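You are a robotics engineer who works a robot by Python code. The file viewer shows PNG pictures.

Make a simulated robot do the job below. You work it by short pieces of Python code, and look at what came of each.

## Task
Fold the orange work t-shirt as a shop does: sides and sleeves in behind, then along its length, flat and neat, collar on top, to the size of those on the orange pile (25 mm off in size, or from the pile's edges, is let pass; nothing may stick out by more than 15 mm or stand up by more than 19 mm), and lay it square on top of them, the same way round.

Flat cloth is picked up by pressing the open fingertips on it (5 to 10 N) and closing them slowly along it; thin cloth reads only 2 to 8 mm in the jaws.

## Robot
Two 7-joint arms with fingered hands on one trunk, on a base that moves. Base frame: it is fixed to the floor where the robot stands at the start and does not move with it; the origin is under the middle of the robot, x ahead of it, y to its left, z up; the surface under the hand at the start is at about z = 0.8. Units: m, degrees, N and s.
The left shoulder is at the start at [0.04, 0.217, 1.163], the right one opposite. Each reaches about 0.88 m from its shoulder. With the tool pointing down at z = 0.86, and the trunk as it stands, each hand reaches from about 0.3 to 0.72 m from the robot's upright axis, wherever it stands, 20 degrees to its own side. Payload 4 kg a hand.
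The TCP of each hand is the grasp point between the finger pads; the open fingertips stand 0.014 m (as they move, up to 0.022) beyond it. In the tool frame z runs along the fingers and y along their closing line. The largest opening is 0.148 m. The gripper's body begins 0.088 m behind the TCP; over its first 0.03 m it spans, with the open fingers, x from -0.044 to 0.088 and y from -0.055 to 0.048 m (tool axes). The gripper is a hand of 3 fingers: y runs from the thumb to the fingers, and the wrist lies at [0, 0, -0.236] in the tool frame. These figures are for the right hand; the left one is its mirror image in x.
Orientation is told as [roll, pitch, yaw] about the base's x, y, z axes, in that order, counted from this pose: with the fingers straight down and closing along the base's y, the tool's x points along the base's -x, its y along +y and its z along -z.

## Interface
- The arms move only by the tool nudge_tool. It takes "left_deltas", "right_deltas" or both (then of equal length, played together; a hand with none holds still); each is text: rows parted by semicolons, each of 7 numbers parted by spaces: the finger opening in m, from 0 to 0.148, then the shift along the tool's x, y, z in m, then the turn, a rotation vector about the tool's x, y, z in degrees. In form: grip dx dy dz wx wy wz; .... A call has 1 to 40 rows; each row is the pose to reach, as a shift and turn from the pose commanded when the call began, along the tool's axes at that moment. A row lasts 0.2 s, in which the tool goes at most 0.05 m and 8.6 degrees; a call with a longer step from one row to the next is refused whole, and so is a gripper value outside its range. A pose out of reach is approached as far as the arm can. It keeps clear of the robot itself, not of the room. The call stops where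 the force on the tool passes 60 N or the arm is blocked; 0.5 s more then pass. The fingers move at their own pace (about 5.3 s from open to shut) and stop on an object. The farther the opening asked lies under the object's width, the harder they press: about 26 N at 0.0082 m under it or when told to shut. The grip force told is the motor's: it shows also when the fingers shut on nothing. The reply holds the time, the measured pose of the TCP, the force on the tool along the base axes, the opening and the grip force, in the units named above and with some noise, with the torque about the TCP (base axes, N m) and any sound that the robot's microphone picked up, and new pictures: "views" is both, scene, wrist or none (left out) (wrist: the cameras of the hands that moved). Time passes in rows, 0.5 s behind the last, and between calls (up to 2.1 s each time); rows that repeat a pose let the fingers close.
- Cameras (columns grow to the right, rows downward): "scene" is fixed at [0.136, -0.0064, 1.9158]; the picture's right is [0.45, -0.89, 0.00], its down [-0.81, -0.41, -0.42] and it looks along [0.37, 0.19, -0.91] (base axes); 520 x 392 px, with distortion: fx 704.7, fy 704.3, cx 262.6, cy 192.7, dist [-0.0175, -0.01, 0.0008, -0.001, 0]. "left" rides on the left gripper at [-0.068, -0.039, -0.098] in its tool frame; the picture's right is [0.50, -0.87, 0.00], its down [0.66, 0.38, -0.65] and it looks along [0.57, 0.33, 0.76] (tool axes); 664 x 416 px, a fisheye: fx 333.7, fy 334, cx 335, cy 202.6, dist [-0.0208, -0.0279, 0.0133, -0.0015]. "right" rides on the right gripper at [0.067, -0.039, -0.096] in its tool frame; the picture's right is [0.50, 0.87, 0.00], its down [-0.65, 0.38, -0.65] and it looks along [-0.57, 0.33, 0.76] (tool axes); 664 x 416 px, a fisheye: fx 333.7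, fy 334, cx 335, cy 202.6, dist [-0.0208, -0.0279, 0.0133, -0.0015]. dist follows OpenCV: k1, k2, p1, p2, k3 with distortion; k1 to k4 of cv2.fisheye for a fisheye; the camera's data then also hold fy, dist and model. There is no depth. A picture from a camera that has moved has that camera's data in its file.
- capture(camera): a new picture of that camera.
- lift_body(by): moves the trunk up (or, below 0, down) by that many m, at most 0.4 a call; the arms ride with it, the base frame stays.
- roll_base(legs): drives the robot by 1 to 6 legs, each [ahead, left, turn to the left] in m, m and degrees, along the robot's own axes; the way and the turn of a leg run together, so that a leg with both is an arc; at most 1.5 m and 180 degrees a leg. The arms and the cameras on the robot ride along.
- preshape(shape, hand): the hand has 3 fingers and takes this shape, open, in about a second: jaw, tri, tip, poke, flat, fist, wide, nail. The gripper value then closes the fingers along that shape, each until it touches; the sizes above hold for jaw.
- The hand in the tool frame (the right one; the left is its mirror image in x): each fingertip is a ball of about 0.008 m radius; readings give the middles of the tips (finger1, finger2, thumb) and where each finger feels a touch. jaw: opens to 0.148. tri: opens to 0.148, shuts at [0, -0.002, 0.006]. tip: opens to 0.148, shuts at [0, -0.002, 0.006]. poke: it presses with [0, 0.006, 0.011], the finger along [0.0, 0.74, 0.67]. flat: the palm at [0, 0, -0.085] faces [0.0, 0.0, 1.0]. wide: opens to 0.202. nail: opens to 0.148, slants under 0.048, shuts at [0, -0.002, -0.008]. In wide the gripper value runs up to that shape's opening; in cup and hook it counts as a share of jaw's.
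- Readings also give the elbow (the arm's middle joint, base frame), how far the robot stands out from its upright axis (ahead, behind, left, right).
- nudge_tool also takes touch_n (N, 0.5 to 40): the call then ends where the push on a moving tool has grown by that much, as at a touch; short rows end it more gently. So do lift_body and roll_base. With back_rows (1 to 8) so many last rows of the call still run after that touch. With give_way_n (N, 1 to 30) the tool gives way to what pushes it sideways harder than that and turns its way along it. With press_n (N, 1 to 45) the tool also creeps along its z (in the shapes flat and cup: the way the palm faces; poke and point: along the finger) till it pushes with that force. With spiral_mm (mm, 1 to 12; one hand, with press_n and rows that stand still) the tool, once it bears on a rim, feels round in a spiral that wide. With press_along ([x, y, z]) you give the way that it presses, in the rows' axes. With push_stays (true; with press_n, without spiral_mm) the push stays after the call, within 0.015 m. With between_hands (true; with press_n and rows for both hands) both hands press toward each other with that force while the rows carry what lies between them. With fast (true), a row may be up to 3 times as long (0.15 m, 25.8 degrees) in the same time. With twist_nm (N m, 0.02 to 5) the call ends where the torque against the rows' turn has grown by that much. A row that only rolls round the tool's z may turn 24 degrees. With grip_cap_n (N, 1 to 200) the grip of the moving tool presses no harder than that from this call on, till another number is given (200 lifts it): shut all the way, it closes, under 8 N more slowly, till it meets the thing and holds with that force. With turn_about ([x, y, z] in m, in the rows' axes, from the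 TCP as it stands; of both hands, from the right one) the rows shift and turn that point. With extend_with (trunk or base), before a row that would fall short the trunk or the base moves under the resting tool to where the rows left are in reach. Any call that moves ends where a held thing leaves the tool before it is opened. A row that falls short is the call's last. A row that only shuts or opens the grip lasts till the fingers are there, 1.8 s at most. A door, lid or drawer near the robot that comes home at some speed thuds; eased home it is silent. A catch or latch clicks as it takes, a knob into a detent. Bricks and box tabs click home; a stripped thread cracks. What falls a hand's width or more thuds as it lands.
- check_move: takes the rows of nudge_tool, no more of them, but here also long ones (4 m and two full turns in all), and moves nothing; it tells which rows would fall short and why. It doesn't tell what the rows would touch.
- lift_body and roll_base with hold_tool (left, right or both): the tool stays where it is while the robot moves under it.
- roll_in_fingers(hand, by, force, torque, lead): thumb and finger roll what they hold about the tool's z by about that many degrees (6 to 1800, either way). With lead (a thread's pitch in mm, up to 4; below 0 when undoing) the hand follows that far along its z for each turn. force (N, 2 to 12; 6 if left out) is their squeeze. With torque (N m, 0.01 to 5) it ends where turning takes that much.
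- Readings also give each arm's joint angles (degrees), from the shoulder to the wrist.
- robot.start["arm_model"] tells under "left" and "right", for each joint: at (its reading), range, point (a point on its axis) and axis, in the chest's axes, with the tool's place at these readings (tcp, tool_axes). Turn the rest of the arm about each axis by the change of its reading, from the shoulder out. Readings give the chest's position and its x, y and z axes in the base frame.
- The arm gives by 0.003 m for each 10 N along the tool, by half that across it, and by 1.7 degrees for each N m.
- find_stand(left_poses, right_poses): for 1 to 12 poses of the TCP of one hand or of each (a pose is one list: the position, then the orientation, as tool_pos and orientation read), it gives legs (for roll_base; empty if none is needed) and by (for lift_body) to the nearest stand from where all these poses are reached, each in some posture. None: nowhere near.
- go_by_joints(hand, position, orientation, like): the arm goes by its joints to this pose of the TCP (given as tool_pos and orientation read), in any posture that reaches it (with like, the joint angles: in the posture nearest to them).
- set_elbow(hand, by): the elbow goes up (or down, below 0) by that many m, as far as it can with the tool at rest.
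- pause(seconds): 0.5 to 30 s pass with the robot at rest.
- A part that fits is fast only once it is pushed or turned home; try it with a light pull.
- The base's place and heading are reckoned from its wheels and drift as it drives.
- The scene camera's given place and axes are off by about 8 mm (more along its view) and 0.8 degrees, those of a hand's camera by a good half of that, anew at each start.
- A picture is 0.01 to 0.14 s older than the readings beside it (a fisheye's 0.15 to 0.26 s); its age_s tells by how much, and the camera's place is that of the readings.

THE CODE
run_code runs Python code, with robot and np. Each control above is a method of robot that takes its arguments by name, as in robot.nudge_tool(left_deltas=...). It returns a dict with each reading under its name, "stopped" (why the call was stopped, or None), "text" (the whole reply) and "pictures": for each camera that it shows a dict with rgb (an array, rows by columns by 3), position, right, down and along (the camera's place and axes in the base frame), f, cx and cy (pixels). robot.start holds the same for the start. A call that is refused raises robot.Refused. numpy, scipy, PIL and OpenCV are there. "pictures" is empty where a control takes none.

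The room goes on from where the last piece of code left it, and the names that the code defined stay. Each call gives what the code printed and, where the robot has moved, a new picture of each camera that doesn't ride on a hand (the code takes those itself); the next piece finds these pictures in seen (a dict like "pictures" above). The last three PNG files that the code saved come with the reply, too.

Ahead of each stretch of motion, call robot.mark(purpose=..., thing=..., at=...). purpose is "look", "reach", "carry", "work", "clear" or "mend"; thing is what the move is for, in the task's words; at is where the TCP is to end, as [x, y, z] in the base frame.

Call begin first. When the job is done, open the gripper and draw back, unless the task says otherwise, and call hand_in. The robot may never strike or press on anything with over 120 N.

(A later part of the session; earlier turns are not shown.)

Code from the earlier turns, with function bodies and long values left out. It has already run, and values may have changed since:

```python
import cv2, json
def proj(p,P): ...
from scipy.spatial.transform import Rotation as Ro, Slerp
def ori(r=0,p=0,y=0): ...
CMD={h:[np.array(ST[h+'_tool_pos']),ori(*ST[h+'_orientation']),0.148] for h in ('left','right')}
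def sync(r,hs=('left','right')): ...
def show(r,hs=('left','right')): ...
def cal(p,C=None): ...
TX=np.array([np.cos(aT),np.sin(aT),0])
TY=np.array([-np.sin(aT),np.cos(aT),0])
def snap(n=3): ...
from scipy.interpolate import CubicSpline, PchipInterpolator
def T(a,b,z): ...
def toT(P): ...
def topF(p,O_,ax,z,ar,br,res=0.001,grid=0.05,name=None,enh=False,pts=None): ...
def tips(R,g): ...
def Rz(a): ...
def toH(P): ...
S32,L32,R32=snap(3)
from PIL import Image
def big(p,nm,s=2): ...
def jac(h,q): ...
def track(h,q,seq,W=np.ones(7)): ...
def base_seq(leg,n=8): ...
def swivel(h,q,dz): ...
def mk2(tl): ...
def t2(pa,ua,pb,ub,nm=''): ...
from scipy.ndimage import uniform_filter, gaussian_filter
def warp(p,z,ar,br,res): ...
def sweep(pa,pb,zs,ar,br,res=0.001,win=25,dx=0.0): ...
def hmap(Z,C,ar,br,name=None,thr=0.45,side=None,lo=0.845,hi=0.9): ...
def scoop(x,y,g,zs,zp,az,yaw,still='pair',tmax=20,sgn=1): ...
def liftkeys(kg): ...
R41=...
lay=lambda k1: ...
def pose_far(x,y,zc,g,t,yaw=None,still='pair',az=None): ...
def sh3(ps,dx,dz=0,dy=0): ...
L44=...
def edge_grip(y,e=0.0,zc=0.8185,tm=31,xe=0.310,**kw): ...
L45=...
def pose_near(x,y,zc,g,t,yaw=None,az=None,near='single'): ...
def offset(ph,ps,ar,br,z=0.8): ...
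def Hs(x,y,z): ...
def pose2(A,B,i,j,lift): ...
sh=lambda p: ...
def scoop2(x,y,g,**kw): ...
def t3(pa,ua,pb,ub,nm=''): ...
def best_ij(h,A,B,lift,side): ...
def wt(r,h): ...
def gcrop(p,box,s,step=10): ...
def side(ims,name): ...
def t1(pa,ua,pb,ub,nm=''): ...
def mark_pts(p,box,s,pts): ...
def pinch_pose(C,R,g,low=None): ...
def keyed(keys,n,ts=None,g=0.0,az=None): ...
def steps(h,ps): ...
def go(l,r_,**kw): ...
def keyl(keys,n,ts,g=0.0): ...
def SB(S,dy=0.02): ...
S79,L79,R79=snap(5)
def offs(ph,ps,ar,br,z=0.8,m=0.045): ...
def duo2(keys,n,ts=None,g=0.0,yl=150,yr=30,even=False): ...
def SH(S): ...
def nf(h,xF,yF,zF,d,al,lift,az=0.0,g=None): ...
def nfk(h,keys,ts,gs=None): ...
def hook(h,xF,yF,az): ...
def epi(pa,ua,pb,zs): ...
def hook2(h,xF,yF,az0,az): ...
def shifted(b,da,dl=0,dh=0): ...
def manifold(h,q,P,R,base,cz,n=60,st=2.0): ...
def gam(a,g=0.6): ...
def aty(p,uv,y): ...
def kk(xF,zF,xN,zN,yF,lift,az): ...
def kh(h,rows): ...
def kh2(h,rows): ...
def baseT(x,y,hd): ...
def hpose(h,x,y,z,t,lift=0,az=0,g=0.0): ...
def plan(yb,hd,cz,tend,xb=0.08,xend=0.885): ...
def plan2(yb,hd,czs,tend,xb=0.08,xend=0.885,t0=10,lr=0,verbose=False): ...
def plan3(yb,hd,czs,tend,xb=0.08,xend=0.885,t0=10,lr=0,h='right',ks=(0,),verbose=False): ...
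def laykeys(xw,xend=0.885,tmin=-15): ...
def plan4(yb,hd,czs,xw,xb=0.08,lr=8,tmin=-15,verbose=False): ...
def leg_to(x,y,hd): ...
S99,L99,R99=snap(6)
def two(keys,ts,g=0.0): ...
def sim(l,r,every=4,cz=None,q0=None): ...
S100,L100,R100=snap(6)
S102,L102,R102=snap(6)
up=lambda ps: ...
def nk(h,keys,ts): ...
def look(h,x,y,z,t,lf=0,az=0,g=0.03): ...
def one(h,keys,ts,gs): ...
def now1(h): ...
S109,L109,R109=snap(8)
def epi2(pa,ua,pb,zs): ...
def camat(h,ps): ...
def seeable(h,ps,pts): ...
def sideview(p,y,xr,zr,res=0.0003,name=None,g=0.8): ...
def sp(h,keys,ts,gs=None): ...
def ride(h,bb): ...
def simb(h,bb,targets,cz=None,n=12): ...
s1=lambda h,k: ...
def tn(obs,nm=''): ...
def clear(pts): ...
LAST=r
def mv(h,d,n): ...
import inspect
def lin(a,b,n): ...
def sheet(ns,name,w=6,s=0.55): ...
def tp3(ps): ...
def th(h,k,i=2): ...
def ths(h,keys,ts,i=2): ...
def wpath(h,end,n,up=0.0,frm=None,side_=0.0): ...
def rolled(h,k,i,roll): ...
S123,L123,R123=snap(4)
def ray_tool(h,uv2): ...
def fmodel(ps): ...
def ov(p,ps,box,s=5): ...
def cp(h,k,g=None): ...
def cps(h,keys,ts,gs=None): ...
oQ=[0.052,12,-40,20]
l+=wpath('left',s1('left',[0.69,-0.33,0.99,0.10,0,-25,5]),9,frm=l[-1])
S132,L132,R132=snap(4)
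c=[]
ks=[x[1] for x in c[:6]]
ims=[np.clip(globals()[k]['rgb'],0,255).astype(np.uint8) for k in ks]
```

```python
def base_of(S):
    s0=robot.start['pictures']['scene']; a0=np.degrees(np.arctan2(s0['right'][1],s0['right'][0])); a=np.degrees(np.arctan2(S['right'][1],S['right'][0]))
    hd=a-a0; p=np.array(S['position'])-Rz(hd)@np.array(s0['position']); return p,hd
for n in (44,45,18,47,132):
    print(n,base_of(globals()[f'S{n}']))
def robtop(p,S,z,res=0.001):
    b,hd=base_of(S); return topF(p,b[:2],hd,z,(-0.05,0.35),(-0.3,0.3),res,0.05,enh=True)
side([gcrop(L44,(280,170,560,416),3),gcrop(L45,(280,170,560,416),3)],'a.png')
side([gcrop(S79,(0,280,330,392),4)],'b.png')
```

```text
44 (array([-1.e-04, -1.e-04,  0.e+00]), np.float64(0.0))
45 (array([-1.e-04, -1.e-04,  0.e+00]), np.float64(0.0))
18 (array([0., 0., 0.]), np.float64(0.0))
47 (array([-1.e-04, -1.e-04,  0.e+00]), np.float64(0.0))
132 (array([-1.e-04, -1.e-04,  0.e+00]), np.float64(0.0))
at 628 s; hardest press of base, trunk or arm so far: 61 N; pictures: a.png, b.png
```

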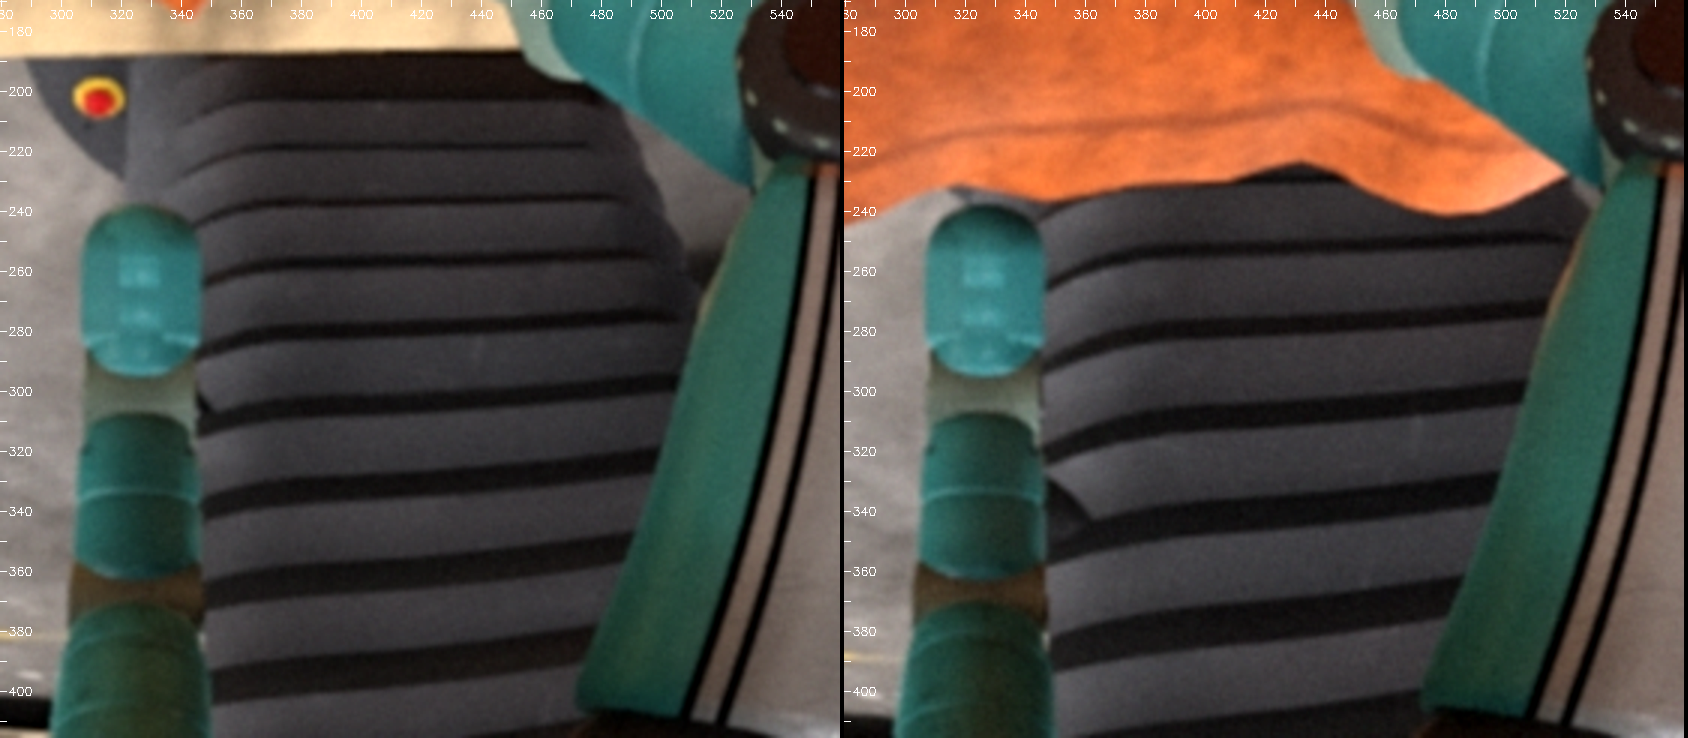

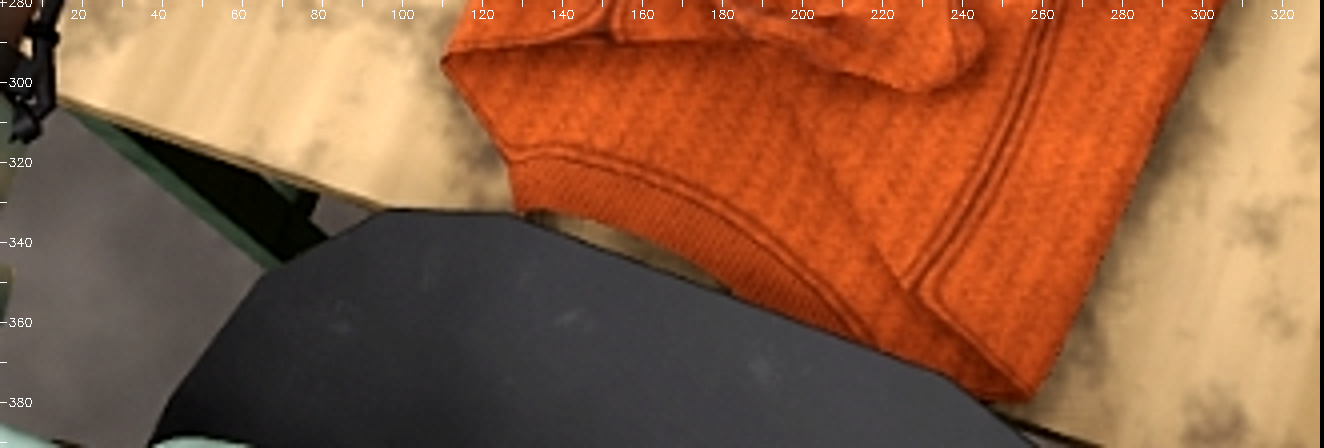

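```python
def planex(p,x,yr,zr,res=0.001):
    ys=np.arange(yr[0],yr[1],res); zs=np.arange(zr[1],zr[0],-res); zz,yy=np.meshgrid(zs,ys,indexing='ij')
    P=x*TX+yy[...,None]*TY+zz[...,None]*np.array([0,0,1.]); uv=proj(cal(p),P).astype(np.float32); return cv2.remap(p['rgb'],uv[...,0],uv[...,1],cv2.INTER_CUBIC)
for x in np.arange(0.12,0.31,0.01):
    a=planex(L44,x,(0.15,0.25),(0.74,0.88)).mean((1,2)); b=planex(L45,x,(0.15,0.25),(0.74,0.88)).mean((1,2)); a=a-gaussian_filter(a,15); b=b-gaussian_filter(b,15)
    print(round(x,2),round(float(np.corrcoef(a,b)[0,1]),2),end=' | ')
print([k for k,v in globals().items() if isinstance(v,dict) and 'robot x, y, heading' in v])
for k,v in list(globals().items()):
    if isinstance(v,dict) and 'robot x, y, heading' in v: b=v['robot x, y, heading']; print(k,v.get('time_s'),toT(np.r_[b[:2],0]).round(3)[:2],round(b[2]-8.7,1),v['stands out'])
```

```text
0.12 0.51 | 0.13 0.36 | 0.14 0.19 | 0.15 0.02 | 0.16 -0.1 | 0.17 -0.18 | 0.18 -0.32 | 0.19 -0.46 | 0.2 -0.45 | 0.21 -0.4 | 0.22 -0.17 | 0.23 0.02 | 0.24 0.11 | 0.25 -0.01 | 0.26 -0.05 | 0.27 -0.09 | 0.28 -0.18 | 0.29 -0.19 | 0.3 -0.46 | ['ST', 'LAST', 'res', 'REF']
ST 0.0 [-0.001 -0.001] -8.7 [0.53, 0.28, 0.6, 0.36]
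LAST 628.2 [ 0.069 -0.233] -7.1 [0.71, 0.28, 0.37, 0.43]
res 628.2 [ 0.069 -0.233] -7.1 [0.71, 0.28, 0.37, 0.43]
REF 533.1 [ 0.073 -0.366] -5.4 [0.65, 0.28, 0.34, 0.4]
at 628 s; hardest press of base, trunk or arm so far: 61 N; pictures: none, as the robot has not moved
```

```python
def fwR(h,t,yaw,roll):
    R0=ori(0,0,8.7) if h=='right' else ori(0,0,8.7-180)
    return Rz(yaw)@Ro.from_rotvec(TY*np.radians(-t)).as_matrix()@Rz(roll)@R0
def fw(h,k,i=None):
    "k: x,y,z,g,tilt,yaw,roll; the point is fingertip i, or the middle of the tips"
    R=fwR(h,*k[4:7]); tp=tips(R,k[3]); return (T(*k[:3])-(tp.mean(0) if i is None else tp[i]),R,float(k[3]))
def fws(h,keys,ts,i=None,gs=None):
    out=[fw(h,k,i) for k in PchipInterpolator(ts,np.array(keys,float))(np.arange(1,ts[-1]+1))]
    return out if gs is None else [(P,R,gs if np.isscalar(gs) else gs[n]) for n,(P,R,g) in enumerate(out)]
c0=list(tp3(CMD['right']).mean(0))+[CMD['right'][2],0,0,0]; print(np.round(c0,3),np.degrees(Ro.from_matrix(fw('right',c0)[1]@CMD['right'][1].T).magnitude()))
r=fws('right',[c0,[c0[0],c0[1],0.915,0.075,0,0,0],[0.73,-0.55,0.975,0.10,17,0,60],[0.80,-0.53,1.0,0.12,37,0,150]],[0,3,13,26])
print(steps('right',r)); q=sim(None,r)
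bb=baseT(0.047,-0.233,32)
seq=[(r[-1][0],r[-1][1],np.array(LAST['robot x, y, heading'])*(1-s)+bb*s,1.131) for s in np.linspace(0,1,15)]
r2=fws('right',[[0.80,-0.53,1.0,0.12,37,0,150],[0.92,-0.51,0.99,0.12,40,0,150]],[0,8])
seq+=[(P,R,bb,1.131) for P,R,g in r2]
tr=track('right',q['right'],seq); print([round(float(clear(t[1])),3) for t in tr],tr[14][0].round(),tr[-1][0].round(),tr[-1][2])
fp=[(0.93,-0.36,0.87),(0.92,-0.67,0.87),(0.8,-0.36,0.87),(0.8,-0.67,0.87),(0.6,-0.36,0.87),(0.6,-0.66,0.87),(0.92,-0.5,0.87)]
print(seeable('right',r[-1],fp)); print(seeable('right',r2[-1],fp))
```

```text
[ 0.674 -0.562  0.876  0.07   0.     0.     0.   ] 0.4472134138610011
(np.float64(0.0147), np.float64(8.28))
right j4min 54.0 err 0.0 margin 40.0 j 3 clear 0.177 end [ 103.   27. -107.   63. -111.   63.  -43.]
[0.185, 0.186, 0.182, 0.178, 0.177, 0.177, 0.18]
[0.181, 0.173, 0.166, 0.159, 0.153, 0.148, 0.144, 0.14, 0.136, 0.133, 0.131, 0.129, 0.129, 0.129, 0.131, 0.138, 0.147, 0.156, 0.166, 0.177, 0.189, 0.202, 0.216] [ 128.   87. -118.   95. -136.   84.  -42.] [ 113.   68. -118.   63. -115.   61.  -45.] 4.647438544431753e-13
([[157.0, 54.0], [485.0, 56.0], [149.0, 187.0], [492.0, 185.0], [174.0, 377.0], [462.0, 384.0], [297.0, 46.0]], [0.803, -0.535, 1.141], 'lowest tip', np.float64(0.951))
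([[161.0, 183.0], [516.0, 193.0], [170.0, 325.0], [507.0, 324.0], [206.0, 470.0], [463.0, 472.0], [320.0, 193.0]], [0.915, -0.515, 1.13], 'lowest tip', np.float64(0.938))
at 628 s; hardest press of base, trunk or arm so far: 61 N; pictures: none, as the robot has not moved
```

```python
r=fws('right',[c0,[c0[0],c0[1],0.915,0.075,0,0,0],[0.735,-0.545,0.975,0.10,17,0,60],[0.82,-0.51,1.0,0.12,38,0,150]],[0,3,13,26])
print([round(float(tp3(p)[:,2].min()),3) for p in r[::2]]); sim(None,r)
robot.mark(purpose="reach",thing="orange t-shirt, hem corners",at=[float(v) for v in r[-1][0]])
res=go(None,r); S133,L133,R133=snap(4); big(R133,'b')
topF(R133,(0,0),8.7,0.875,(0.56,0.98),(-0.70,-0.31),0.0005,0.02,name='a.png')
```

```text
[0.891, 0.915, 0.931, 0.942, 0.95, 0.956, 0.96, 0.966, 0.973, 0.973, 0.969, 0.964, 0.96]
right j4min 54.0 err 0.0 margin 40.0 j 3 clear 0.185 end [ 102.   22. -106.   57. -111.   63.  -44.]
[0.185, 0.186, 0.185, 0.185, 0.188, 0.194, 0.203]
t 634.1 stopped None
left [0.7231, -0.1914, 0.9841] [24.8, 0.0, -166.7] F [-0.6, 0.2, -0.8] gap 0.0966 gf 0.0 q [95.6, 18.1, -86.8, 67.2, -101.3, 89.0, 124.1]
   tips [[-0.0486, 0.0293, 0.0066], [0.0488, 0.0279, 0.0065], [-0.0005, -0.0572, 0.0056]] elbow [0.486, 0.089, 1.169]
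right [0.8841, -0.3802, 1.0031] [-20.9, 31.9, 152.6] F [-1.2, -1.8, 0.7] gap 0.1176 gf 0.0 q [102.7, 21.9, -106.0, 57.6, -111.2, 63.2, -43.6]
   tips [[0.0588, 0.0341, 0.0061], [-0.0593, 0.034, 0.0052], [0.0006, -0.0675, 0.006]] elbow [0.491, -0.538, 1.2]
base [0.1038, -0.2199, 1.6] chest [0.1064, -0.2223, 1.131]
   right joints allow a turn about the tool's z of [240.0, -130.0]
   hardest press of base, trunk or arm so far 61 N
   stops so far 1
at 634 s; hardest press of base, trunk or arm so far: 61 N; pictures: scene, b.png, a.png
```

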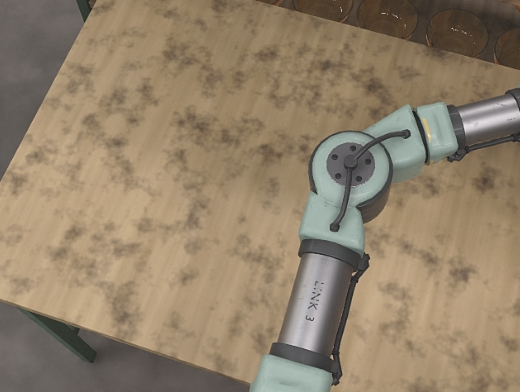

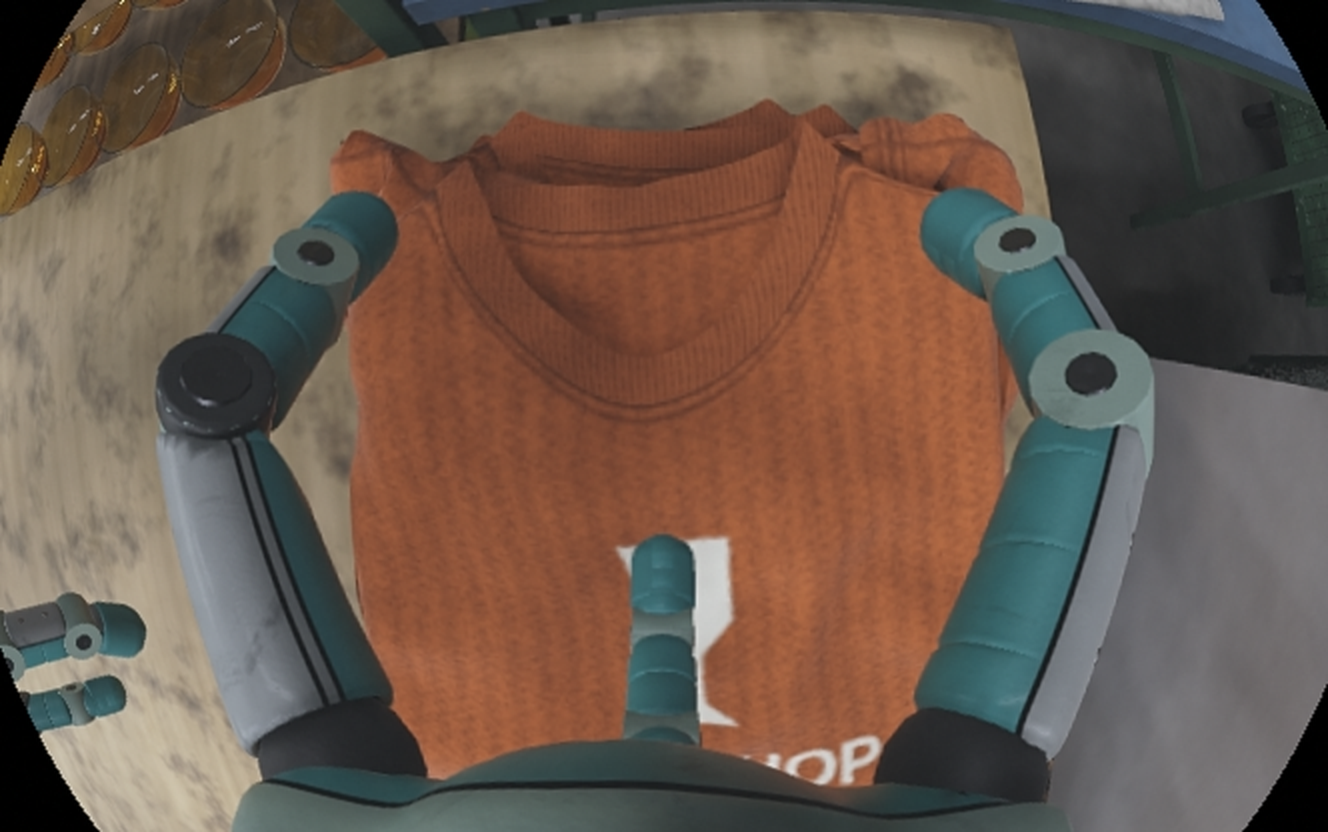

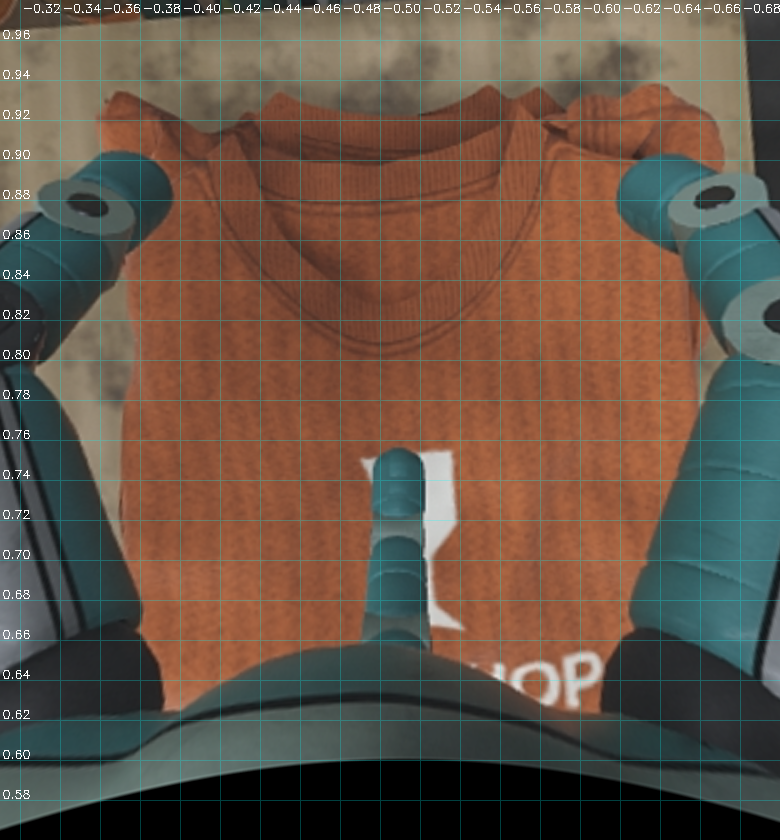

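```python
leg=leg_to(0.047,-0.233,32); print(leg)
robot.mark(purpose="reach",thing="orange t-shirt, hem corners",at=[float(v) for v in CMD['right'][0]])
res=robot.roll_base(legs=[leg],hold_tool='right'); LAST=res; sync(res); show(res)
b=res['robot x, y, heading']; print(toT(np.r_[b[:2],0]).round(3),b[2]-8.7,toT(np.array(res['right_elbow'])).round(3),toT(CMD['right'][0]).round(3),toT(CMD['left'][0]).round(3))
S134,L134,R134=snap(4); big(R134,'b')
```

```text
[-0.0222, 0.005, 39.0]
t 640.2 stopped None
left [0.5403, 0.1942, 0.9838] [24.7, 0.0, -127.2] F [-0.8, -0.4, -0.8] gap 0.0966 gf 0.0 q [95.6, 18.0, -86.8, 66.7, -101.2, 89.1, 123.6]
   tips [[-0.0486, 0.0293, 0.0066], [0.0488, 0.0279, 0.0065], [-0.0005, -0.0572, 0.0056]] elbow [0.179, 0.26, 1.168]
right [0.8853, -0.3729, 1.0026] [-21.1, 32.0, 153.3] F [1.9, -2.3, 1.2] gap 0.1176 gf 0.1 q [123.0, 83.0, -116.1, 92.5, -134.2, 80.3, -38.9]
   tips [[0.0588, 0.0341, 0.0061], [-0.0593, 0.034, 0.0052], [0.0006, -0.0675, 0.006]] elbow [0.537, -0.59, 1.159]
base [0.0742, -0.2266, 41.1] chest [0.0835, -0.2238, 1.1303]
   hardest press of base, trunk or arm so far 61 N
   stops so far 1
[ 0.039 -0.235  0.   ] 32.400000000000006 [ 0.442 -0.664  1.159] [ 0.819 -0.503  1.003] [0.563 0.11  0.984]
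at 640 s; hardest press of base, trunk or arm so far: 61 N; pictures: scene, b.png
```

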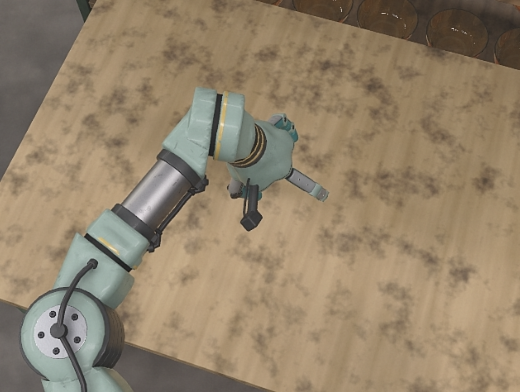

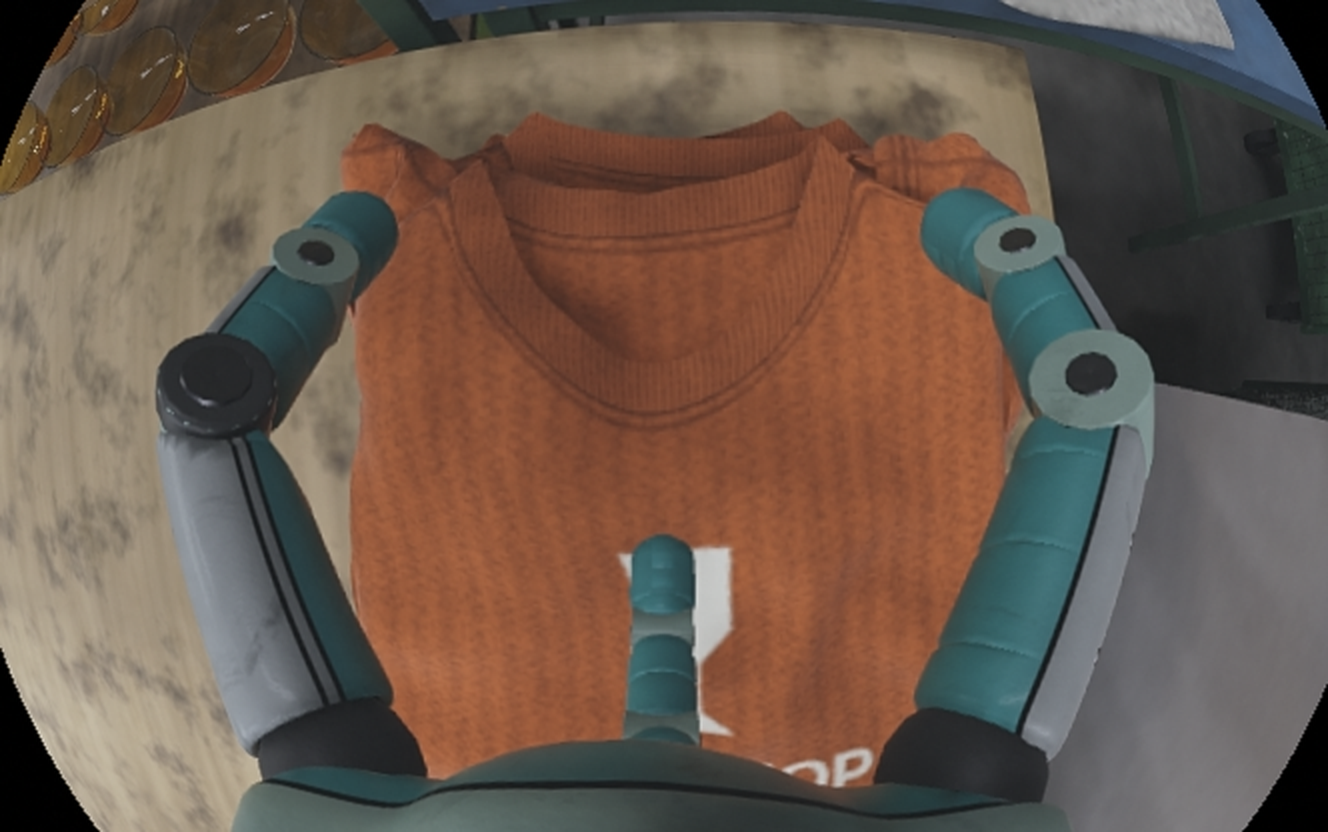

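```python
def reg(pa,pb,z,ar,br,res=0.0005):
    A=cv2.cvtColor(topF(pa,(0,0),8.7,z,ar,br,res,None),cv2.COLOR_RGB2GRAY); B=cv2.cvtColor(topF(pb,(0,0),8.7,z,ar,br,res,None),cv2.COLOR_RGB2GRAY)
    cl=cv2.createCLAHE(3,(6,6)); s=cv2.SIFT_create(contrastThreshold=0.01); ka,da=s.detectAndCompute(cl.apply(A),None); kb,db=s.detectAndCompute(cl.apply(B),None)
    m=[a for a,b in cv2.BFMatcher().knnMatch(da,db,k=2) if a.distance<0.75*b.distance]
    f=lambda k:[ar[1]-k.pt[1]*res,br[1]-k.pt[0]*res]
    X=np.array([f(ka[x.queryIdx]) for x in m]); Y=np.array([f(kb[x.trainIdx]) for x in m])
    M,inl=cv2.estimateAffinePartial2D(X*1000,Y*1000,ransacReprojThreshold=1.5); M[:,2]/=1000
    print('n',inl.sum(),'rot',np.degrees(np.arctan2(M[1,0],M[0,0])).round(2),'scale',np.hypot(M[0,0],M[1,0]).round(4),'shifts',[(M@np.r_[q,1]-q).round(4).tolist() for q in ([0.6,-0.5],[0.9,-0.37],[0.9,-0.66])]); return M
M=reg(R133,R134,0.885,(0.77,0.95),(-0.60,-0.40))
M=reg(R133,R134,0.80,(0.93,1.0),(-0.68,-0.30))
```

```text
n 684 rot -1.21 scale 0.9975 shifts [[0.0004, 0.0092], [0.0024, 0.0025], [-0.0037, 0.0033]]
n 132 rot -1.58 scale 1.0026 shifts [[-0.0021, 0.0119], [0.0022, 0.0039], [-0.0058, 0.0032]]
at 640 s; hardest press of base, trunk or arm so far: 61 N; pictures: none, as the robot has not moved
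```

```python
M=reg(R133,R134,0.885,(0.77,0.95),(-0.60,-0.40)); dth=np.degrees(np.arctan2(M[1,0],M[0,0]))
cc=np.array([0.86,-0.5]); sh=M@np.r_[cc,1]-cc
def upd(p):
    q=dict(p); Rm=Rz(dth); C0=T(cc[0],cc[1],0)
    q['position']=list(Rm@(np.array(p['position'])-C0)+C0+T(sh[0],sh[1],0))
    for k in ('right','down','along'): q[k]=list(Rm@np.array(p[k]))
    return q
c1=list(tp3(CMD['right']).mean(0))+[0.12,38,0,150]
k=[0.945,-0.52,1.0,0.135,44,0,150]
r=wpath('right',fw('right',k),10); sim(None,r,every=2); print(seeable('right',r[-1],fp),steps('right',r))
robot.mark(purpose="reach",thing="orange t-shirt, hem corners",at=[float(v) for v in r[-1][0]])
res=go(None,r); S135,L135,R135=snap(4); big(R135,'b')
topF(R135,(0,0),8.7,0.875,(0.76,0.98),(-0.70,-0.32),0.0003,0.02,name='a.png',enh=True)
```

```text
n 684 rot -1.21 scale 0.9975 shifts [[0.0004, 0.0092], [0.0024, 0.0025], [-0.0037, 0.0033]]
right j4min 54.0 err 0.0 margin 30.0 j 3 clear 0.157 end [ 108.   66. -113.   54. -112.   56.  -50.]
[0.157, 0.168, 0.185, 0.206, 0.225]
([[157.0, 221.0], [502.0, 232.0], [167.0, 355.0], [493.0, 358.0], [201.0, 491.0], [453.0, 496.0], [308.0, 235.0]], [0.931, -0.525, 1.14], 'lowest tip', np.float64(0.939)) (np.float64(0.0153), np.float64(0.79))
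t 643.4 stopped None
left [0.5401, 0.1939, 0.9841] [24.7, 0.0, -127.2] F [-0.7, 0.0, -0.5] gap 0.0966 gf 0.1 q [95.6, 18.1, -86.8, 66.9, -101.2, 89.1, 123.8]
   tips [[-0.0486, 0.0293, 0.0066], [0.0488, 0.0279, 0.0065], [-0.0005, -0.0572, 0.0056]] elbow [0.178, 0.261, 1.168]
right [1.0082, -0.3712, 1.0047] [-25.8, 37.0, 150.2] F [2.1, -3.0, 1.8] gap 0.1327 gf 0.0 q [108.9, 68.3, -111.6, 58.0, -116.1, 57.7, -48.1]
   tips [[0.0646, 0.0382, 0.0066], [-0.0652, 0.0375, 0.0053], [-0.0003, -0.0755, 0.0063]] elbow [0.584, -0.509, 1.173]
base [0.0743, -0.2266, 41.1] chest [0.0837, -0.2237, 1.1303]
   right joints allow a turn about the tool's z of [230.0, -120.0]
   hardest press of base, trunk or arm so far 61 N
   stops so far 1
at 643 s; hardest press of base, trunk or arm so far: 61 N; pictures: scene, b.png, a.png
```

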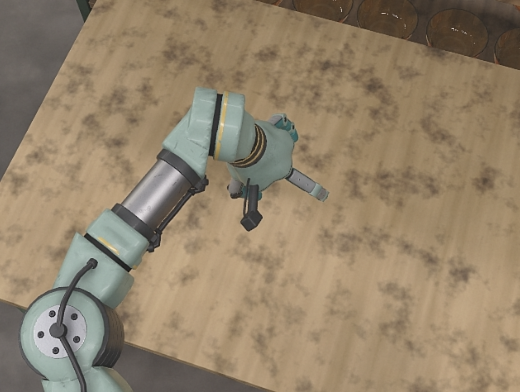

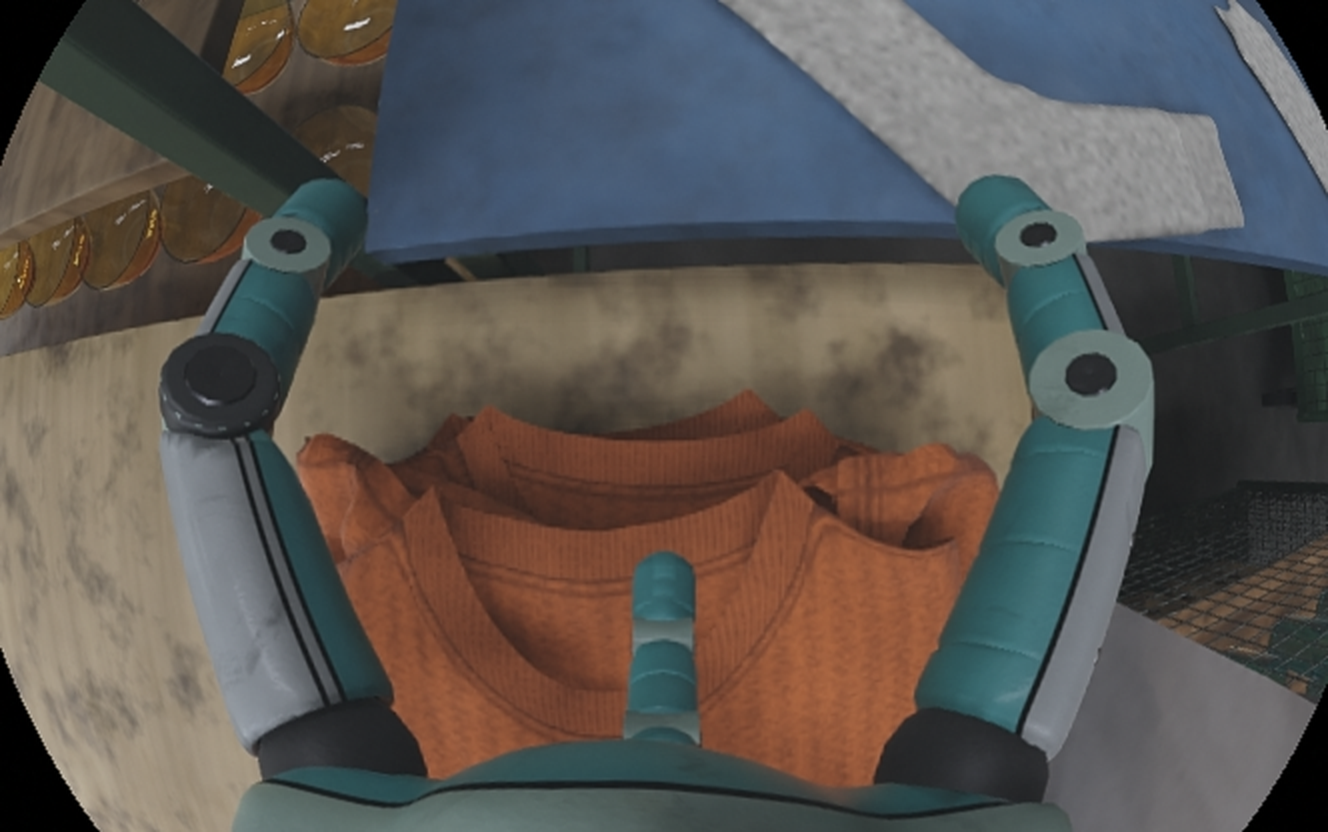

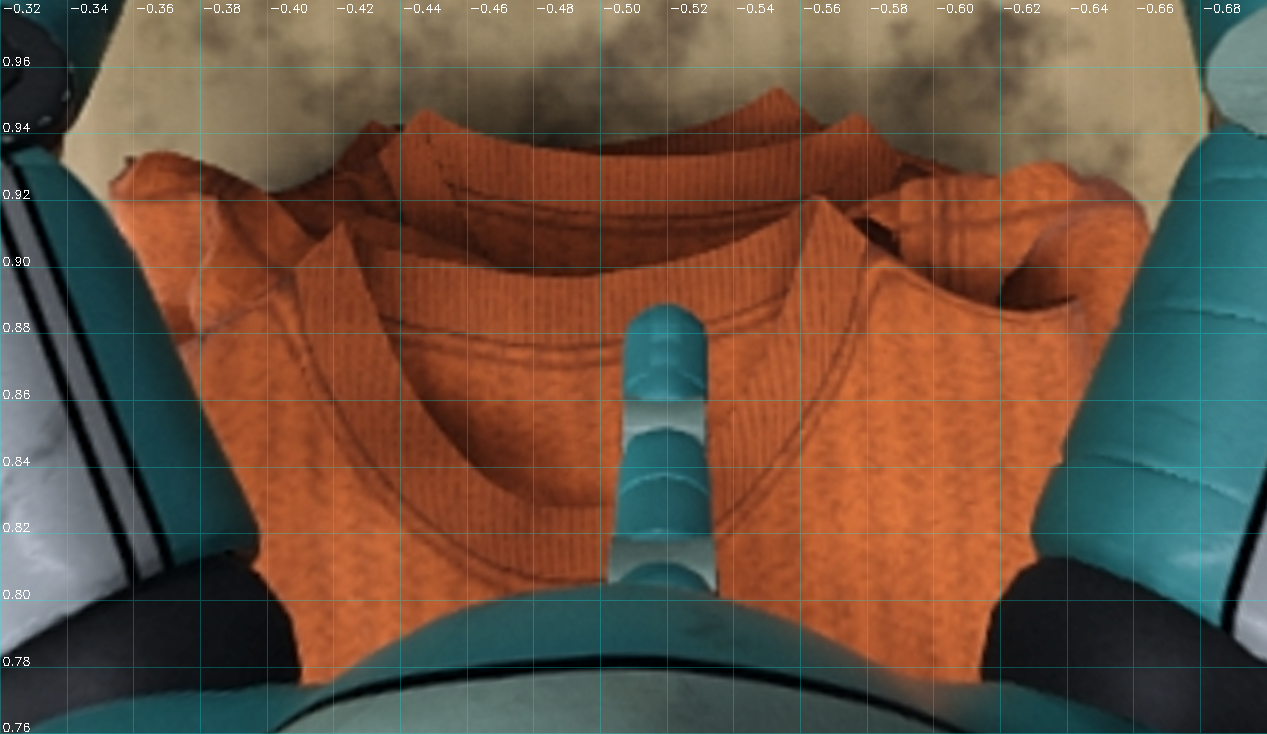

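```python
for nm,a,b in (('hem tip L',(368,124),(320,434)),('hem seam L',(402,146),(348,464)),('collar tip L',(480,163),(436,486)),('collar tip R',(820,133),(780,472)),('collar seam R',(862,178),(818,508)),('collar seam L',(445,196),(395,527)),('pile tip L',(535,112),(490,405)),('pile tip R',(840,119),(806,409)),('pile2 tip R',(782,111),(747,390)),('hem seam R',(880,137),(840,458)),('hem peak R',(958,133),(940,444)),('neck',(645,424),(575,737)),('blue corner',(430,20),(368,250))):
    tn([(R134,a),(R135,b)],nm)
side([gcrop(R135,(135,200,265,300),6),gcrop(R135,(380,200,510,300),6)],'a.png')
side([gcrop(R134,(150,40,280,140),6),gcrop(R134,(400,40,530,140),6)],'b.png')
ar,br=(0.76,0.96),(-0.69,-0.33)
Z,C=sweep(R134,R135,np.arange(0.83,0.915,0.001),ar,br,win=13)
im=hmap(Z,C,ar,br,None,thr=0.5,side=topF(R135,(0,0),8.7,0.88,ar,br,0.001,0.05),lo=0.84,hi=0.91); Image.fromarray(im).save('c.png')
```

```text
hem tip L [ 0.934 -0.371  0.883] 0.3
hem seam L [ 0.921 -0.388  0.884] 2.2
collar tip L [ 0.913 -0.424  0.874] 0.0
collar tip R [ 0.921 -0.564  0.888] 0.1
collar seam R [ 0.906 -0.582  0.879] 1.3
collar seam L [ 0.896 -0.411  0.886] 2.1
pile tip L [ 0.949 -0.439  0.841] 0.4
pile tip R [ 0.948 -0.584  0.841] 0.7
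pile2 tip R [ 0.958 -0.559  0.822] 0.7
hem seam R [ 0.926 -0.592  0.878] 1.4
hem peak R [ 0.931 -0.631  0.88 ] 2.3
neck [ 0.806 -0.489  0.882] 8.4
blue corner [ 1.038 -0.354  0.802] 4.4
at 643 s; hardest press of base, trunk or arm so far: 61 N; pictures: a.png, b.png, c.png
```

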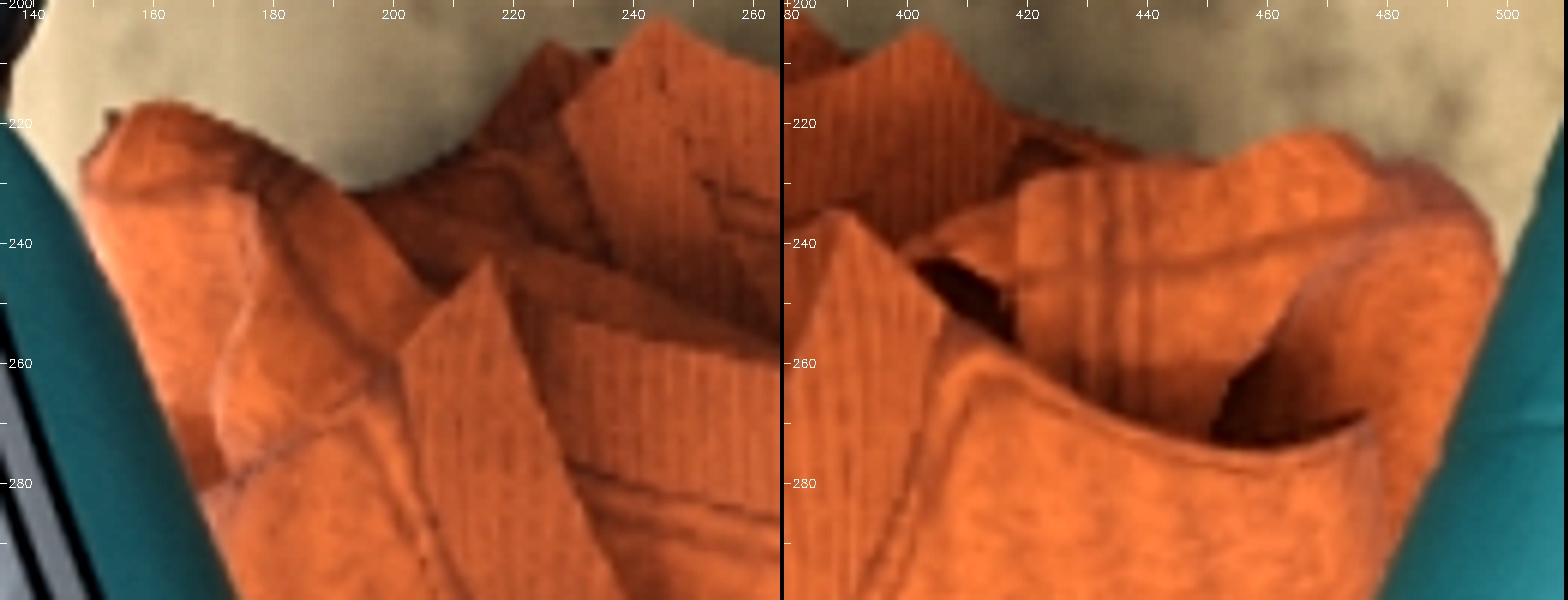

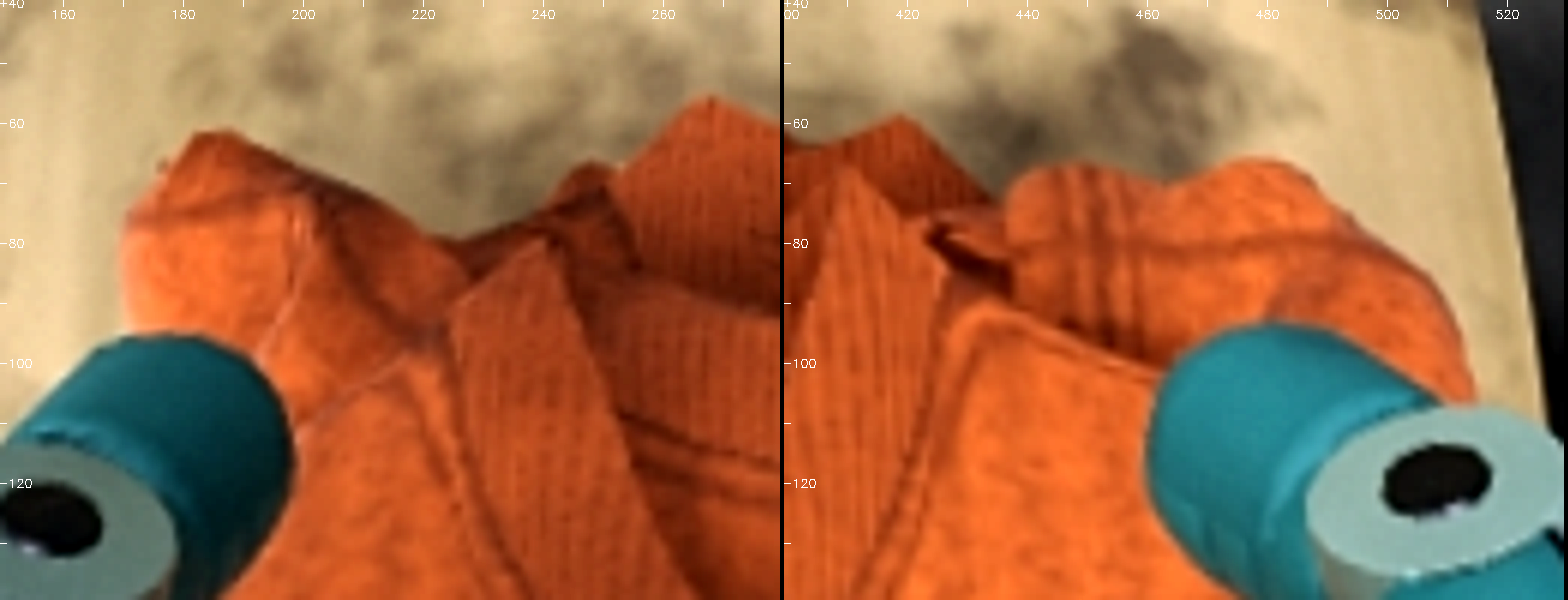

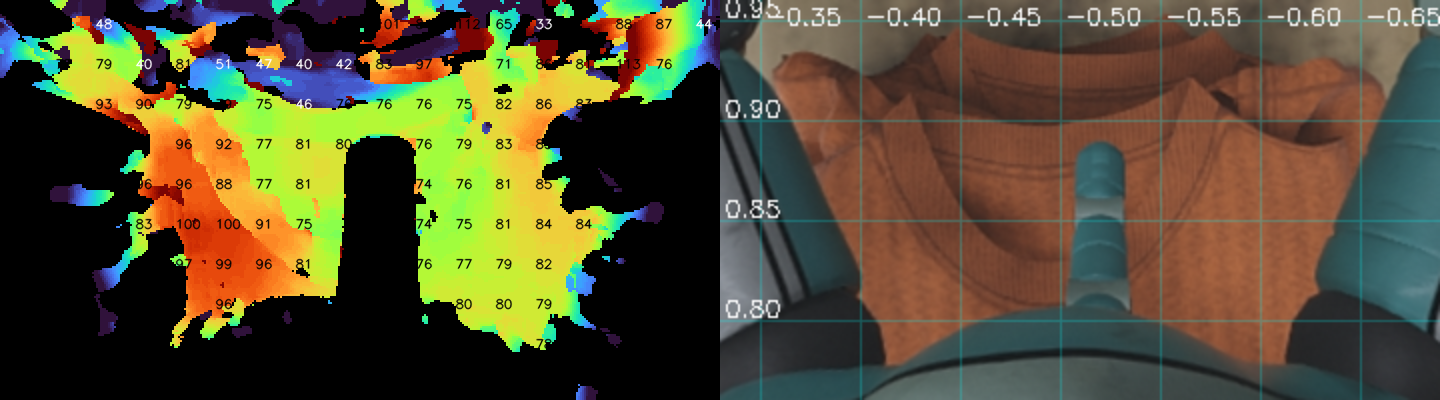

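```python
c=[]
for k,p in list(globals().items()):
    if len(k)>1 and k[0] in 'LR' and k[1:].isdigit() and isinstance(p,dict) and 'along' in p and int(k[1:])<104 and 'cam' in p:
        uv=proj(cal(p),np.array([T(0.60,-0.5,0.85),T(0.93,-0.5,0.85)])); d=np.array([T(0.75,-0.5,0.85)])[0]-np.array(p['position'])
        if (uv[:,0]>20).all() and (uv[:,0]<640).all() and (uv[:,1]>0).all() and (uv[:,1]<360).all() and d@np.array(p['along'])>0 and p['position'][2]>1.0: c.append((round(float(np.linalg.norm(d)),2),k,toT(np.array(p['position'])).round(2).tolist()))
c.sort(); print(c)
ks=[x[1] for x in c[:6]]
ims=[np.clip(globals()[k]['rgb'],0,255).astype(np.uint8) for k in ks]
while len(ims)<6: ims.append(ims[0]*0)
Image.fromarray(np.vstack([np.hstack(ims[i:i+2]) for i in (0,2,4)])).save('a.png')
```

```text
[(0.3, 'R35', [0.62, -0.68, 1.05]), (0.3, 'R36', [0.63, -0.69, 1.04]), (0.38, 'L101', [0.63, -0.35, 1.18]), (0.38, 'R101', [0.64, -0.66, 1.18]), (0.39, 'L39', [0.65, -0.43, 1.22]), (0.39, 'R39', [0.57, -0.69, 1.14]), (0.41, 'L103', [0.61, -0.35, 1.2]), (0.41, 'R103', [0.62, -0.66, 1.2]), (0.52, 'L100', [0.53, -0.35, 1.3]), (0.52, 'R100', [0.53, -0.66, 1.29]), (0.53, 'R99', [0.49, -0.57, 1.3]), (0.54, 'L102', [0.49, -0.35, 1.29]), (0.54, 'R102', [0.49, -0.66, 1.29]), (0.55, 'R32', [0.49, -0.69, 1.29]), (0.55, 'R33', [0.49, -0.69, 1.29]), (0.56, 'L99', [0.51, -0.27, 1.3]), (0.61, 'R0', [0.37, -0.13, 1.16]), (0.61, 'R41', [0.34, -0.55, 1.3]), (0.7, 'L30', [0.46, -0.04, 1.3]), (0.74, 'L27', [0.48, 0.17, 1.0]), (0.85, 'R98', [0.26, 0.03, 1.3]), (0.95, 'L84', [0.47, 0.36, 1.13]), (1.19, 'L9', [0.27, 0.4, 1.46])]
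at 643 s; hardest press of base, trunk or arm so far: 61 N; pictures: a.png
```

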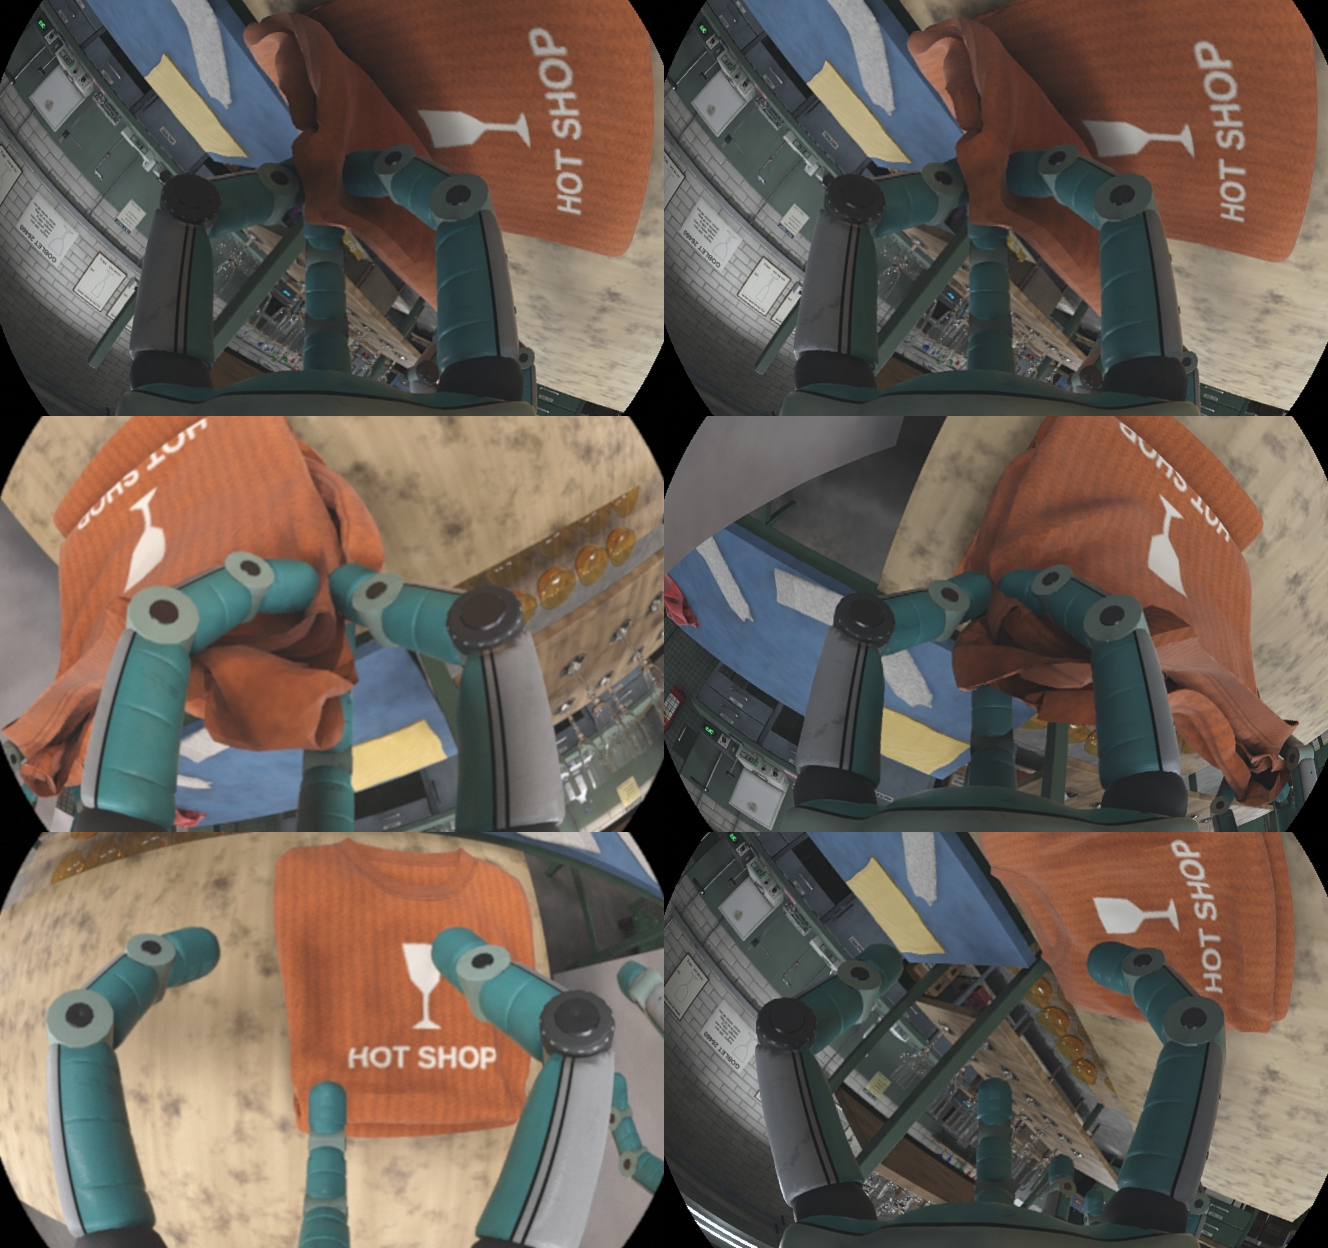

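```python
ar,br=(0.54,1.0),(-0.70,-0.32)
side([topF(p,(0,0),8.7,0.852,ar,br,0.0007,0.02,enh=True) for p in (R32,R41,R99)],'a.png')
side([topF(p,(0,0),8.7,0.852,ar,br,0.0007,0.02,enh=True) for p in (L100,R102,L102)],'b.png')
```

```text
at 643 s; hardest press of base, trunk or arm so far: 61 N; pictures: a.png, b.png
```

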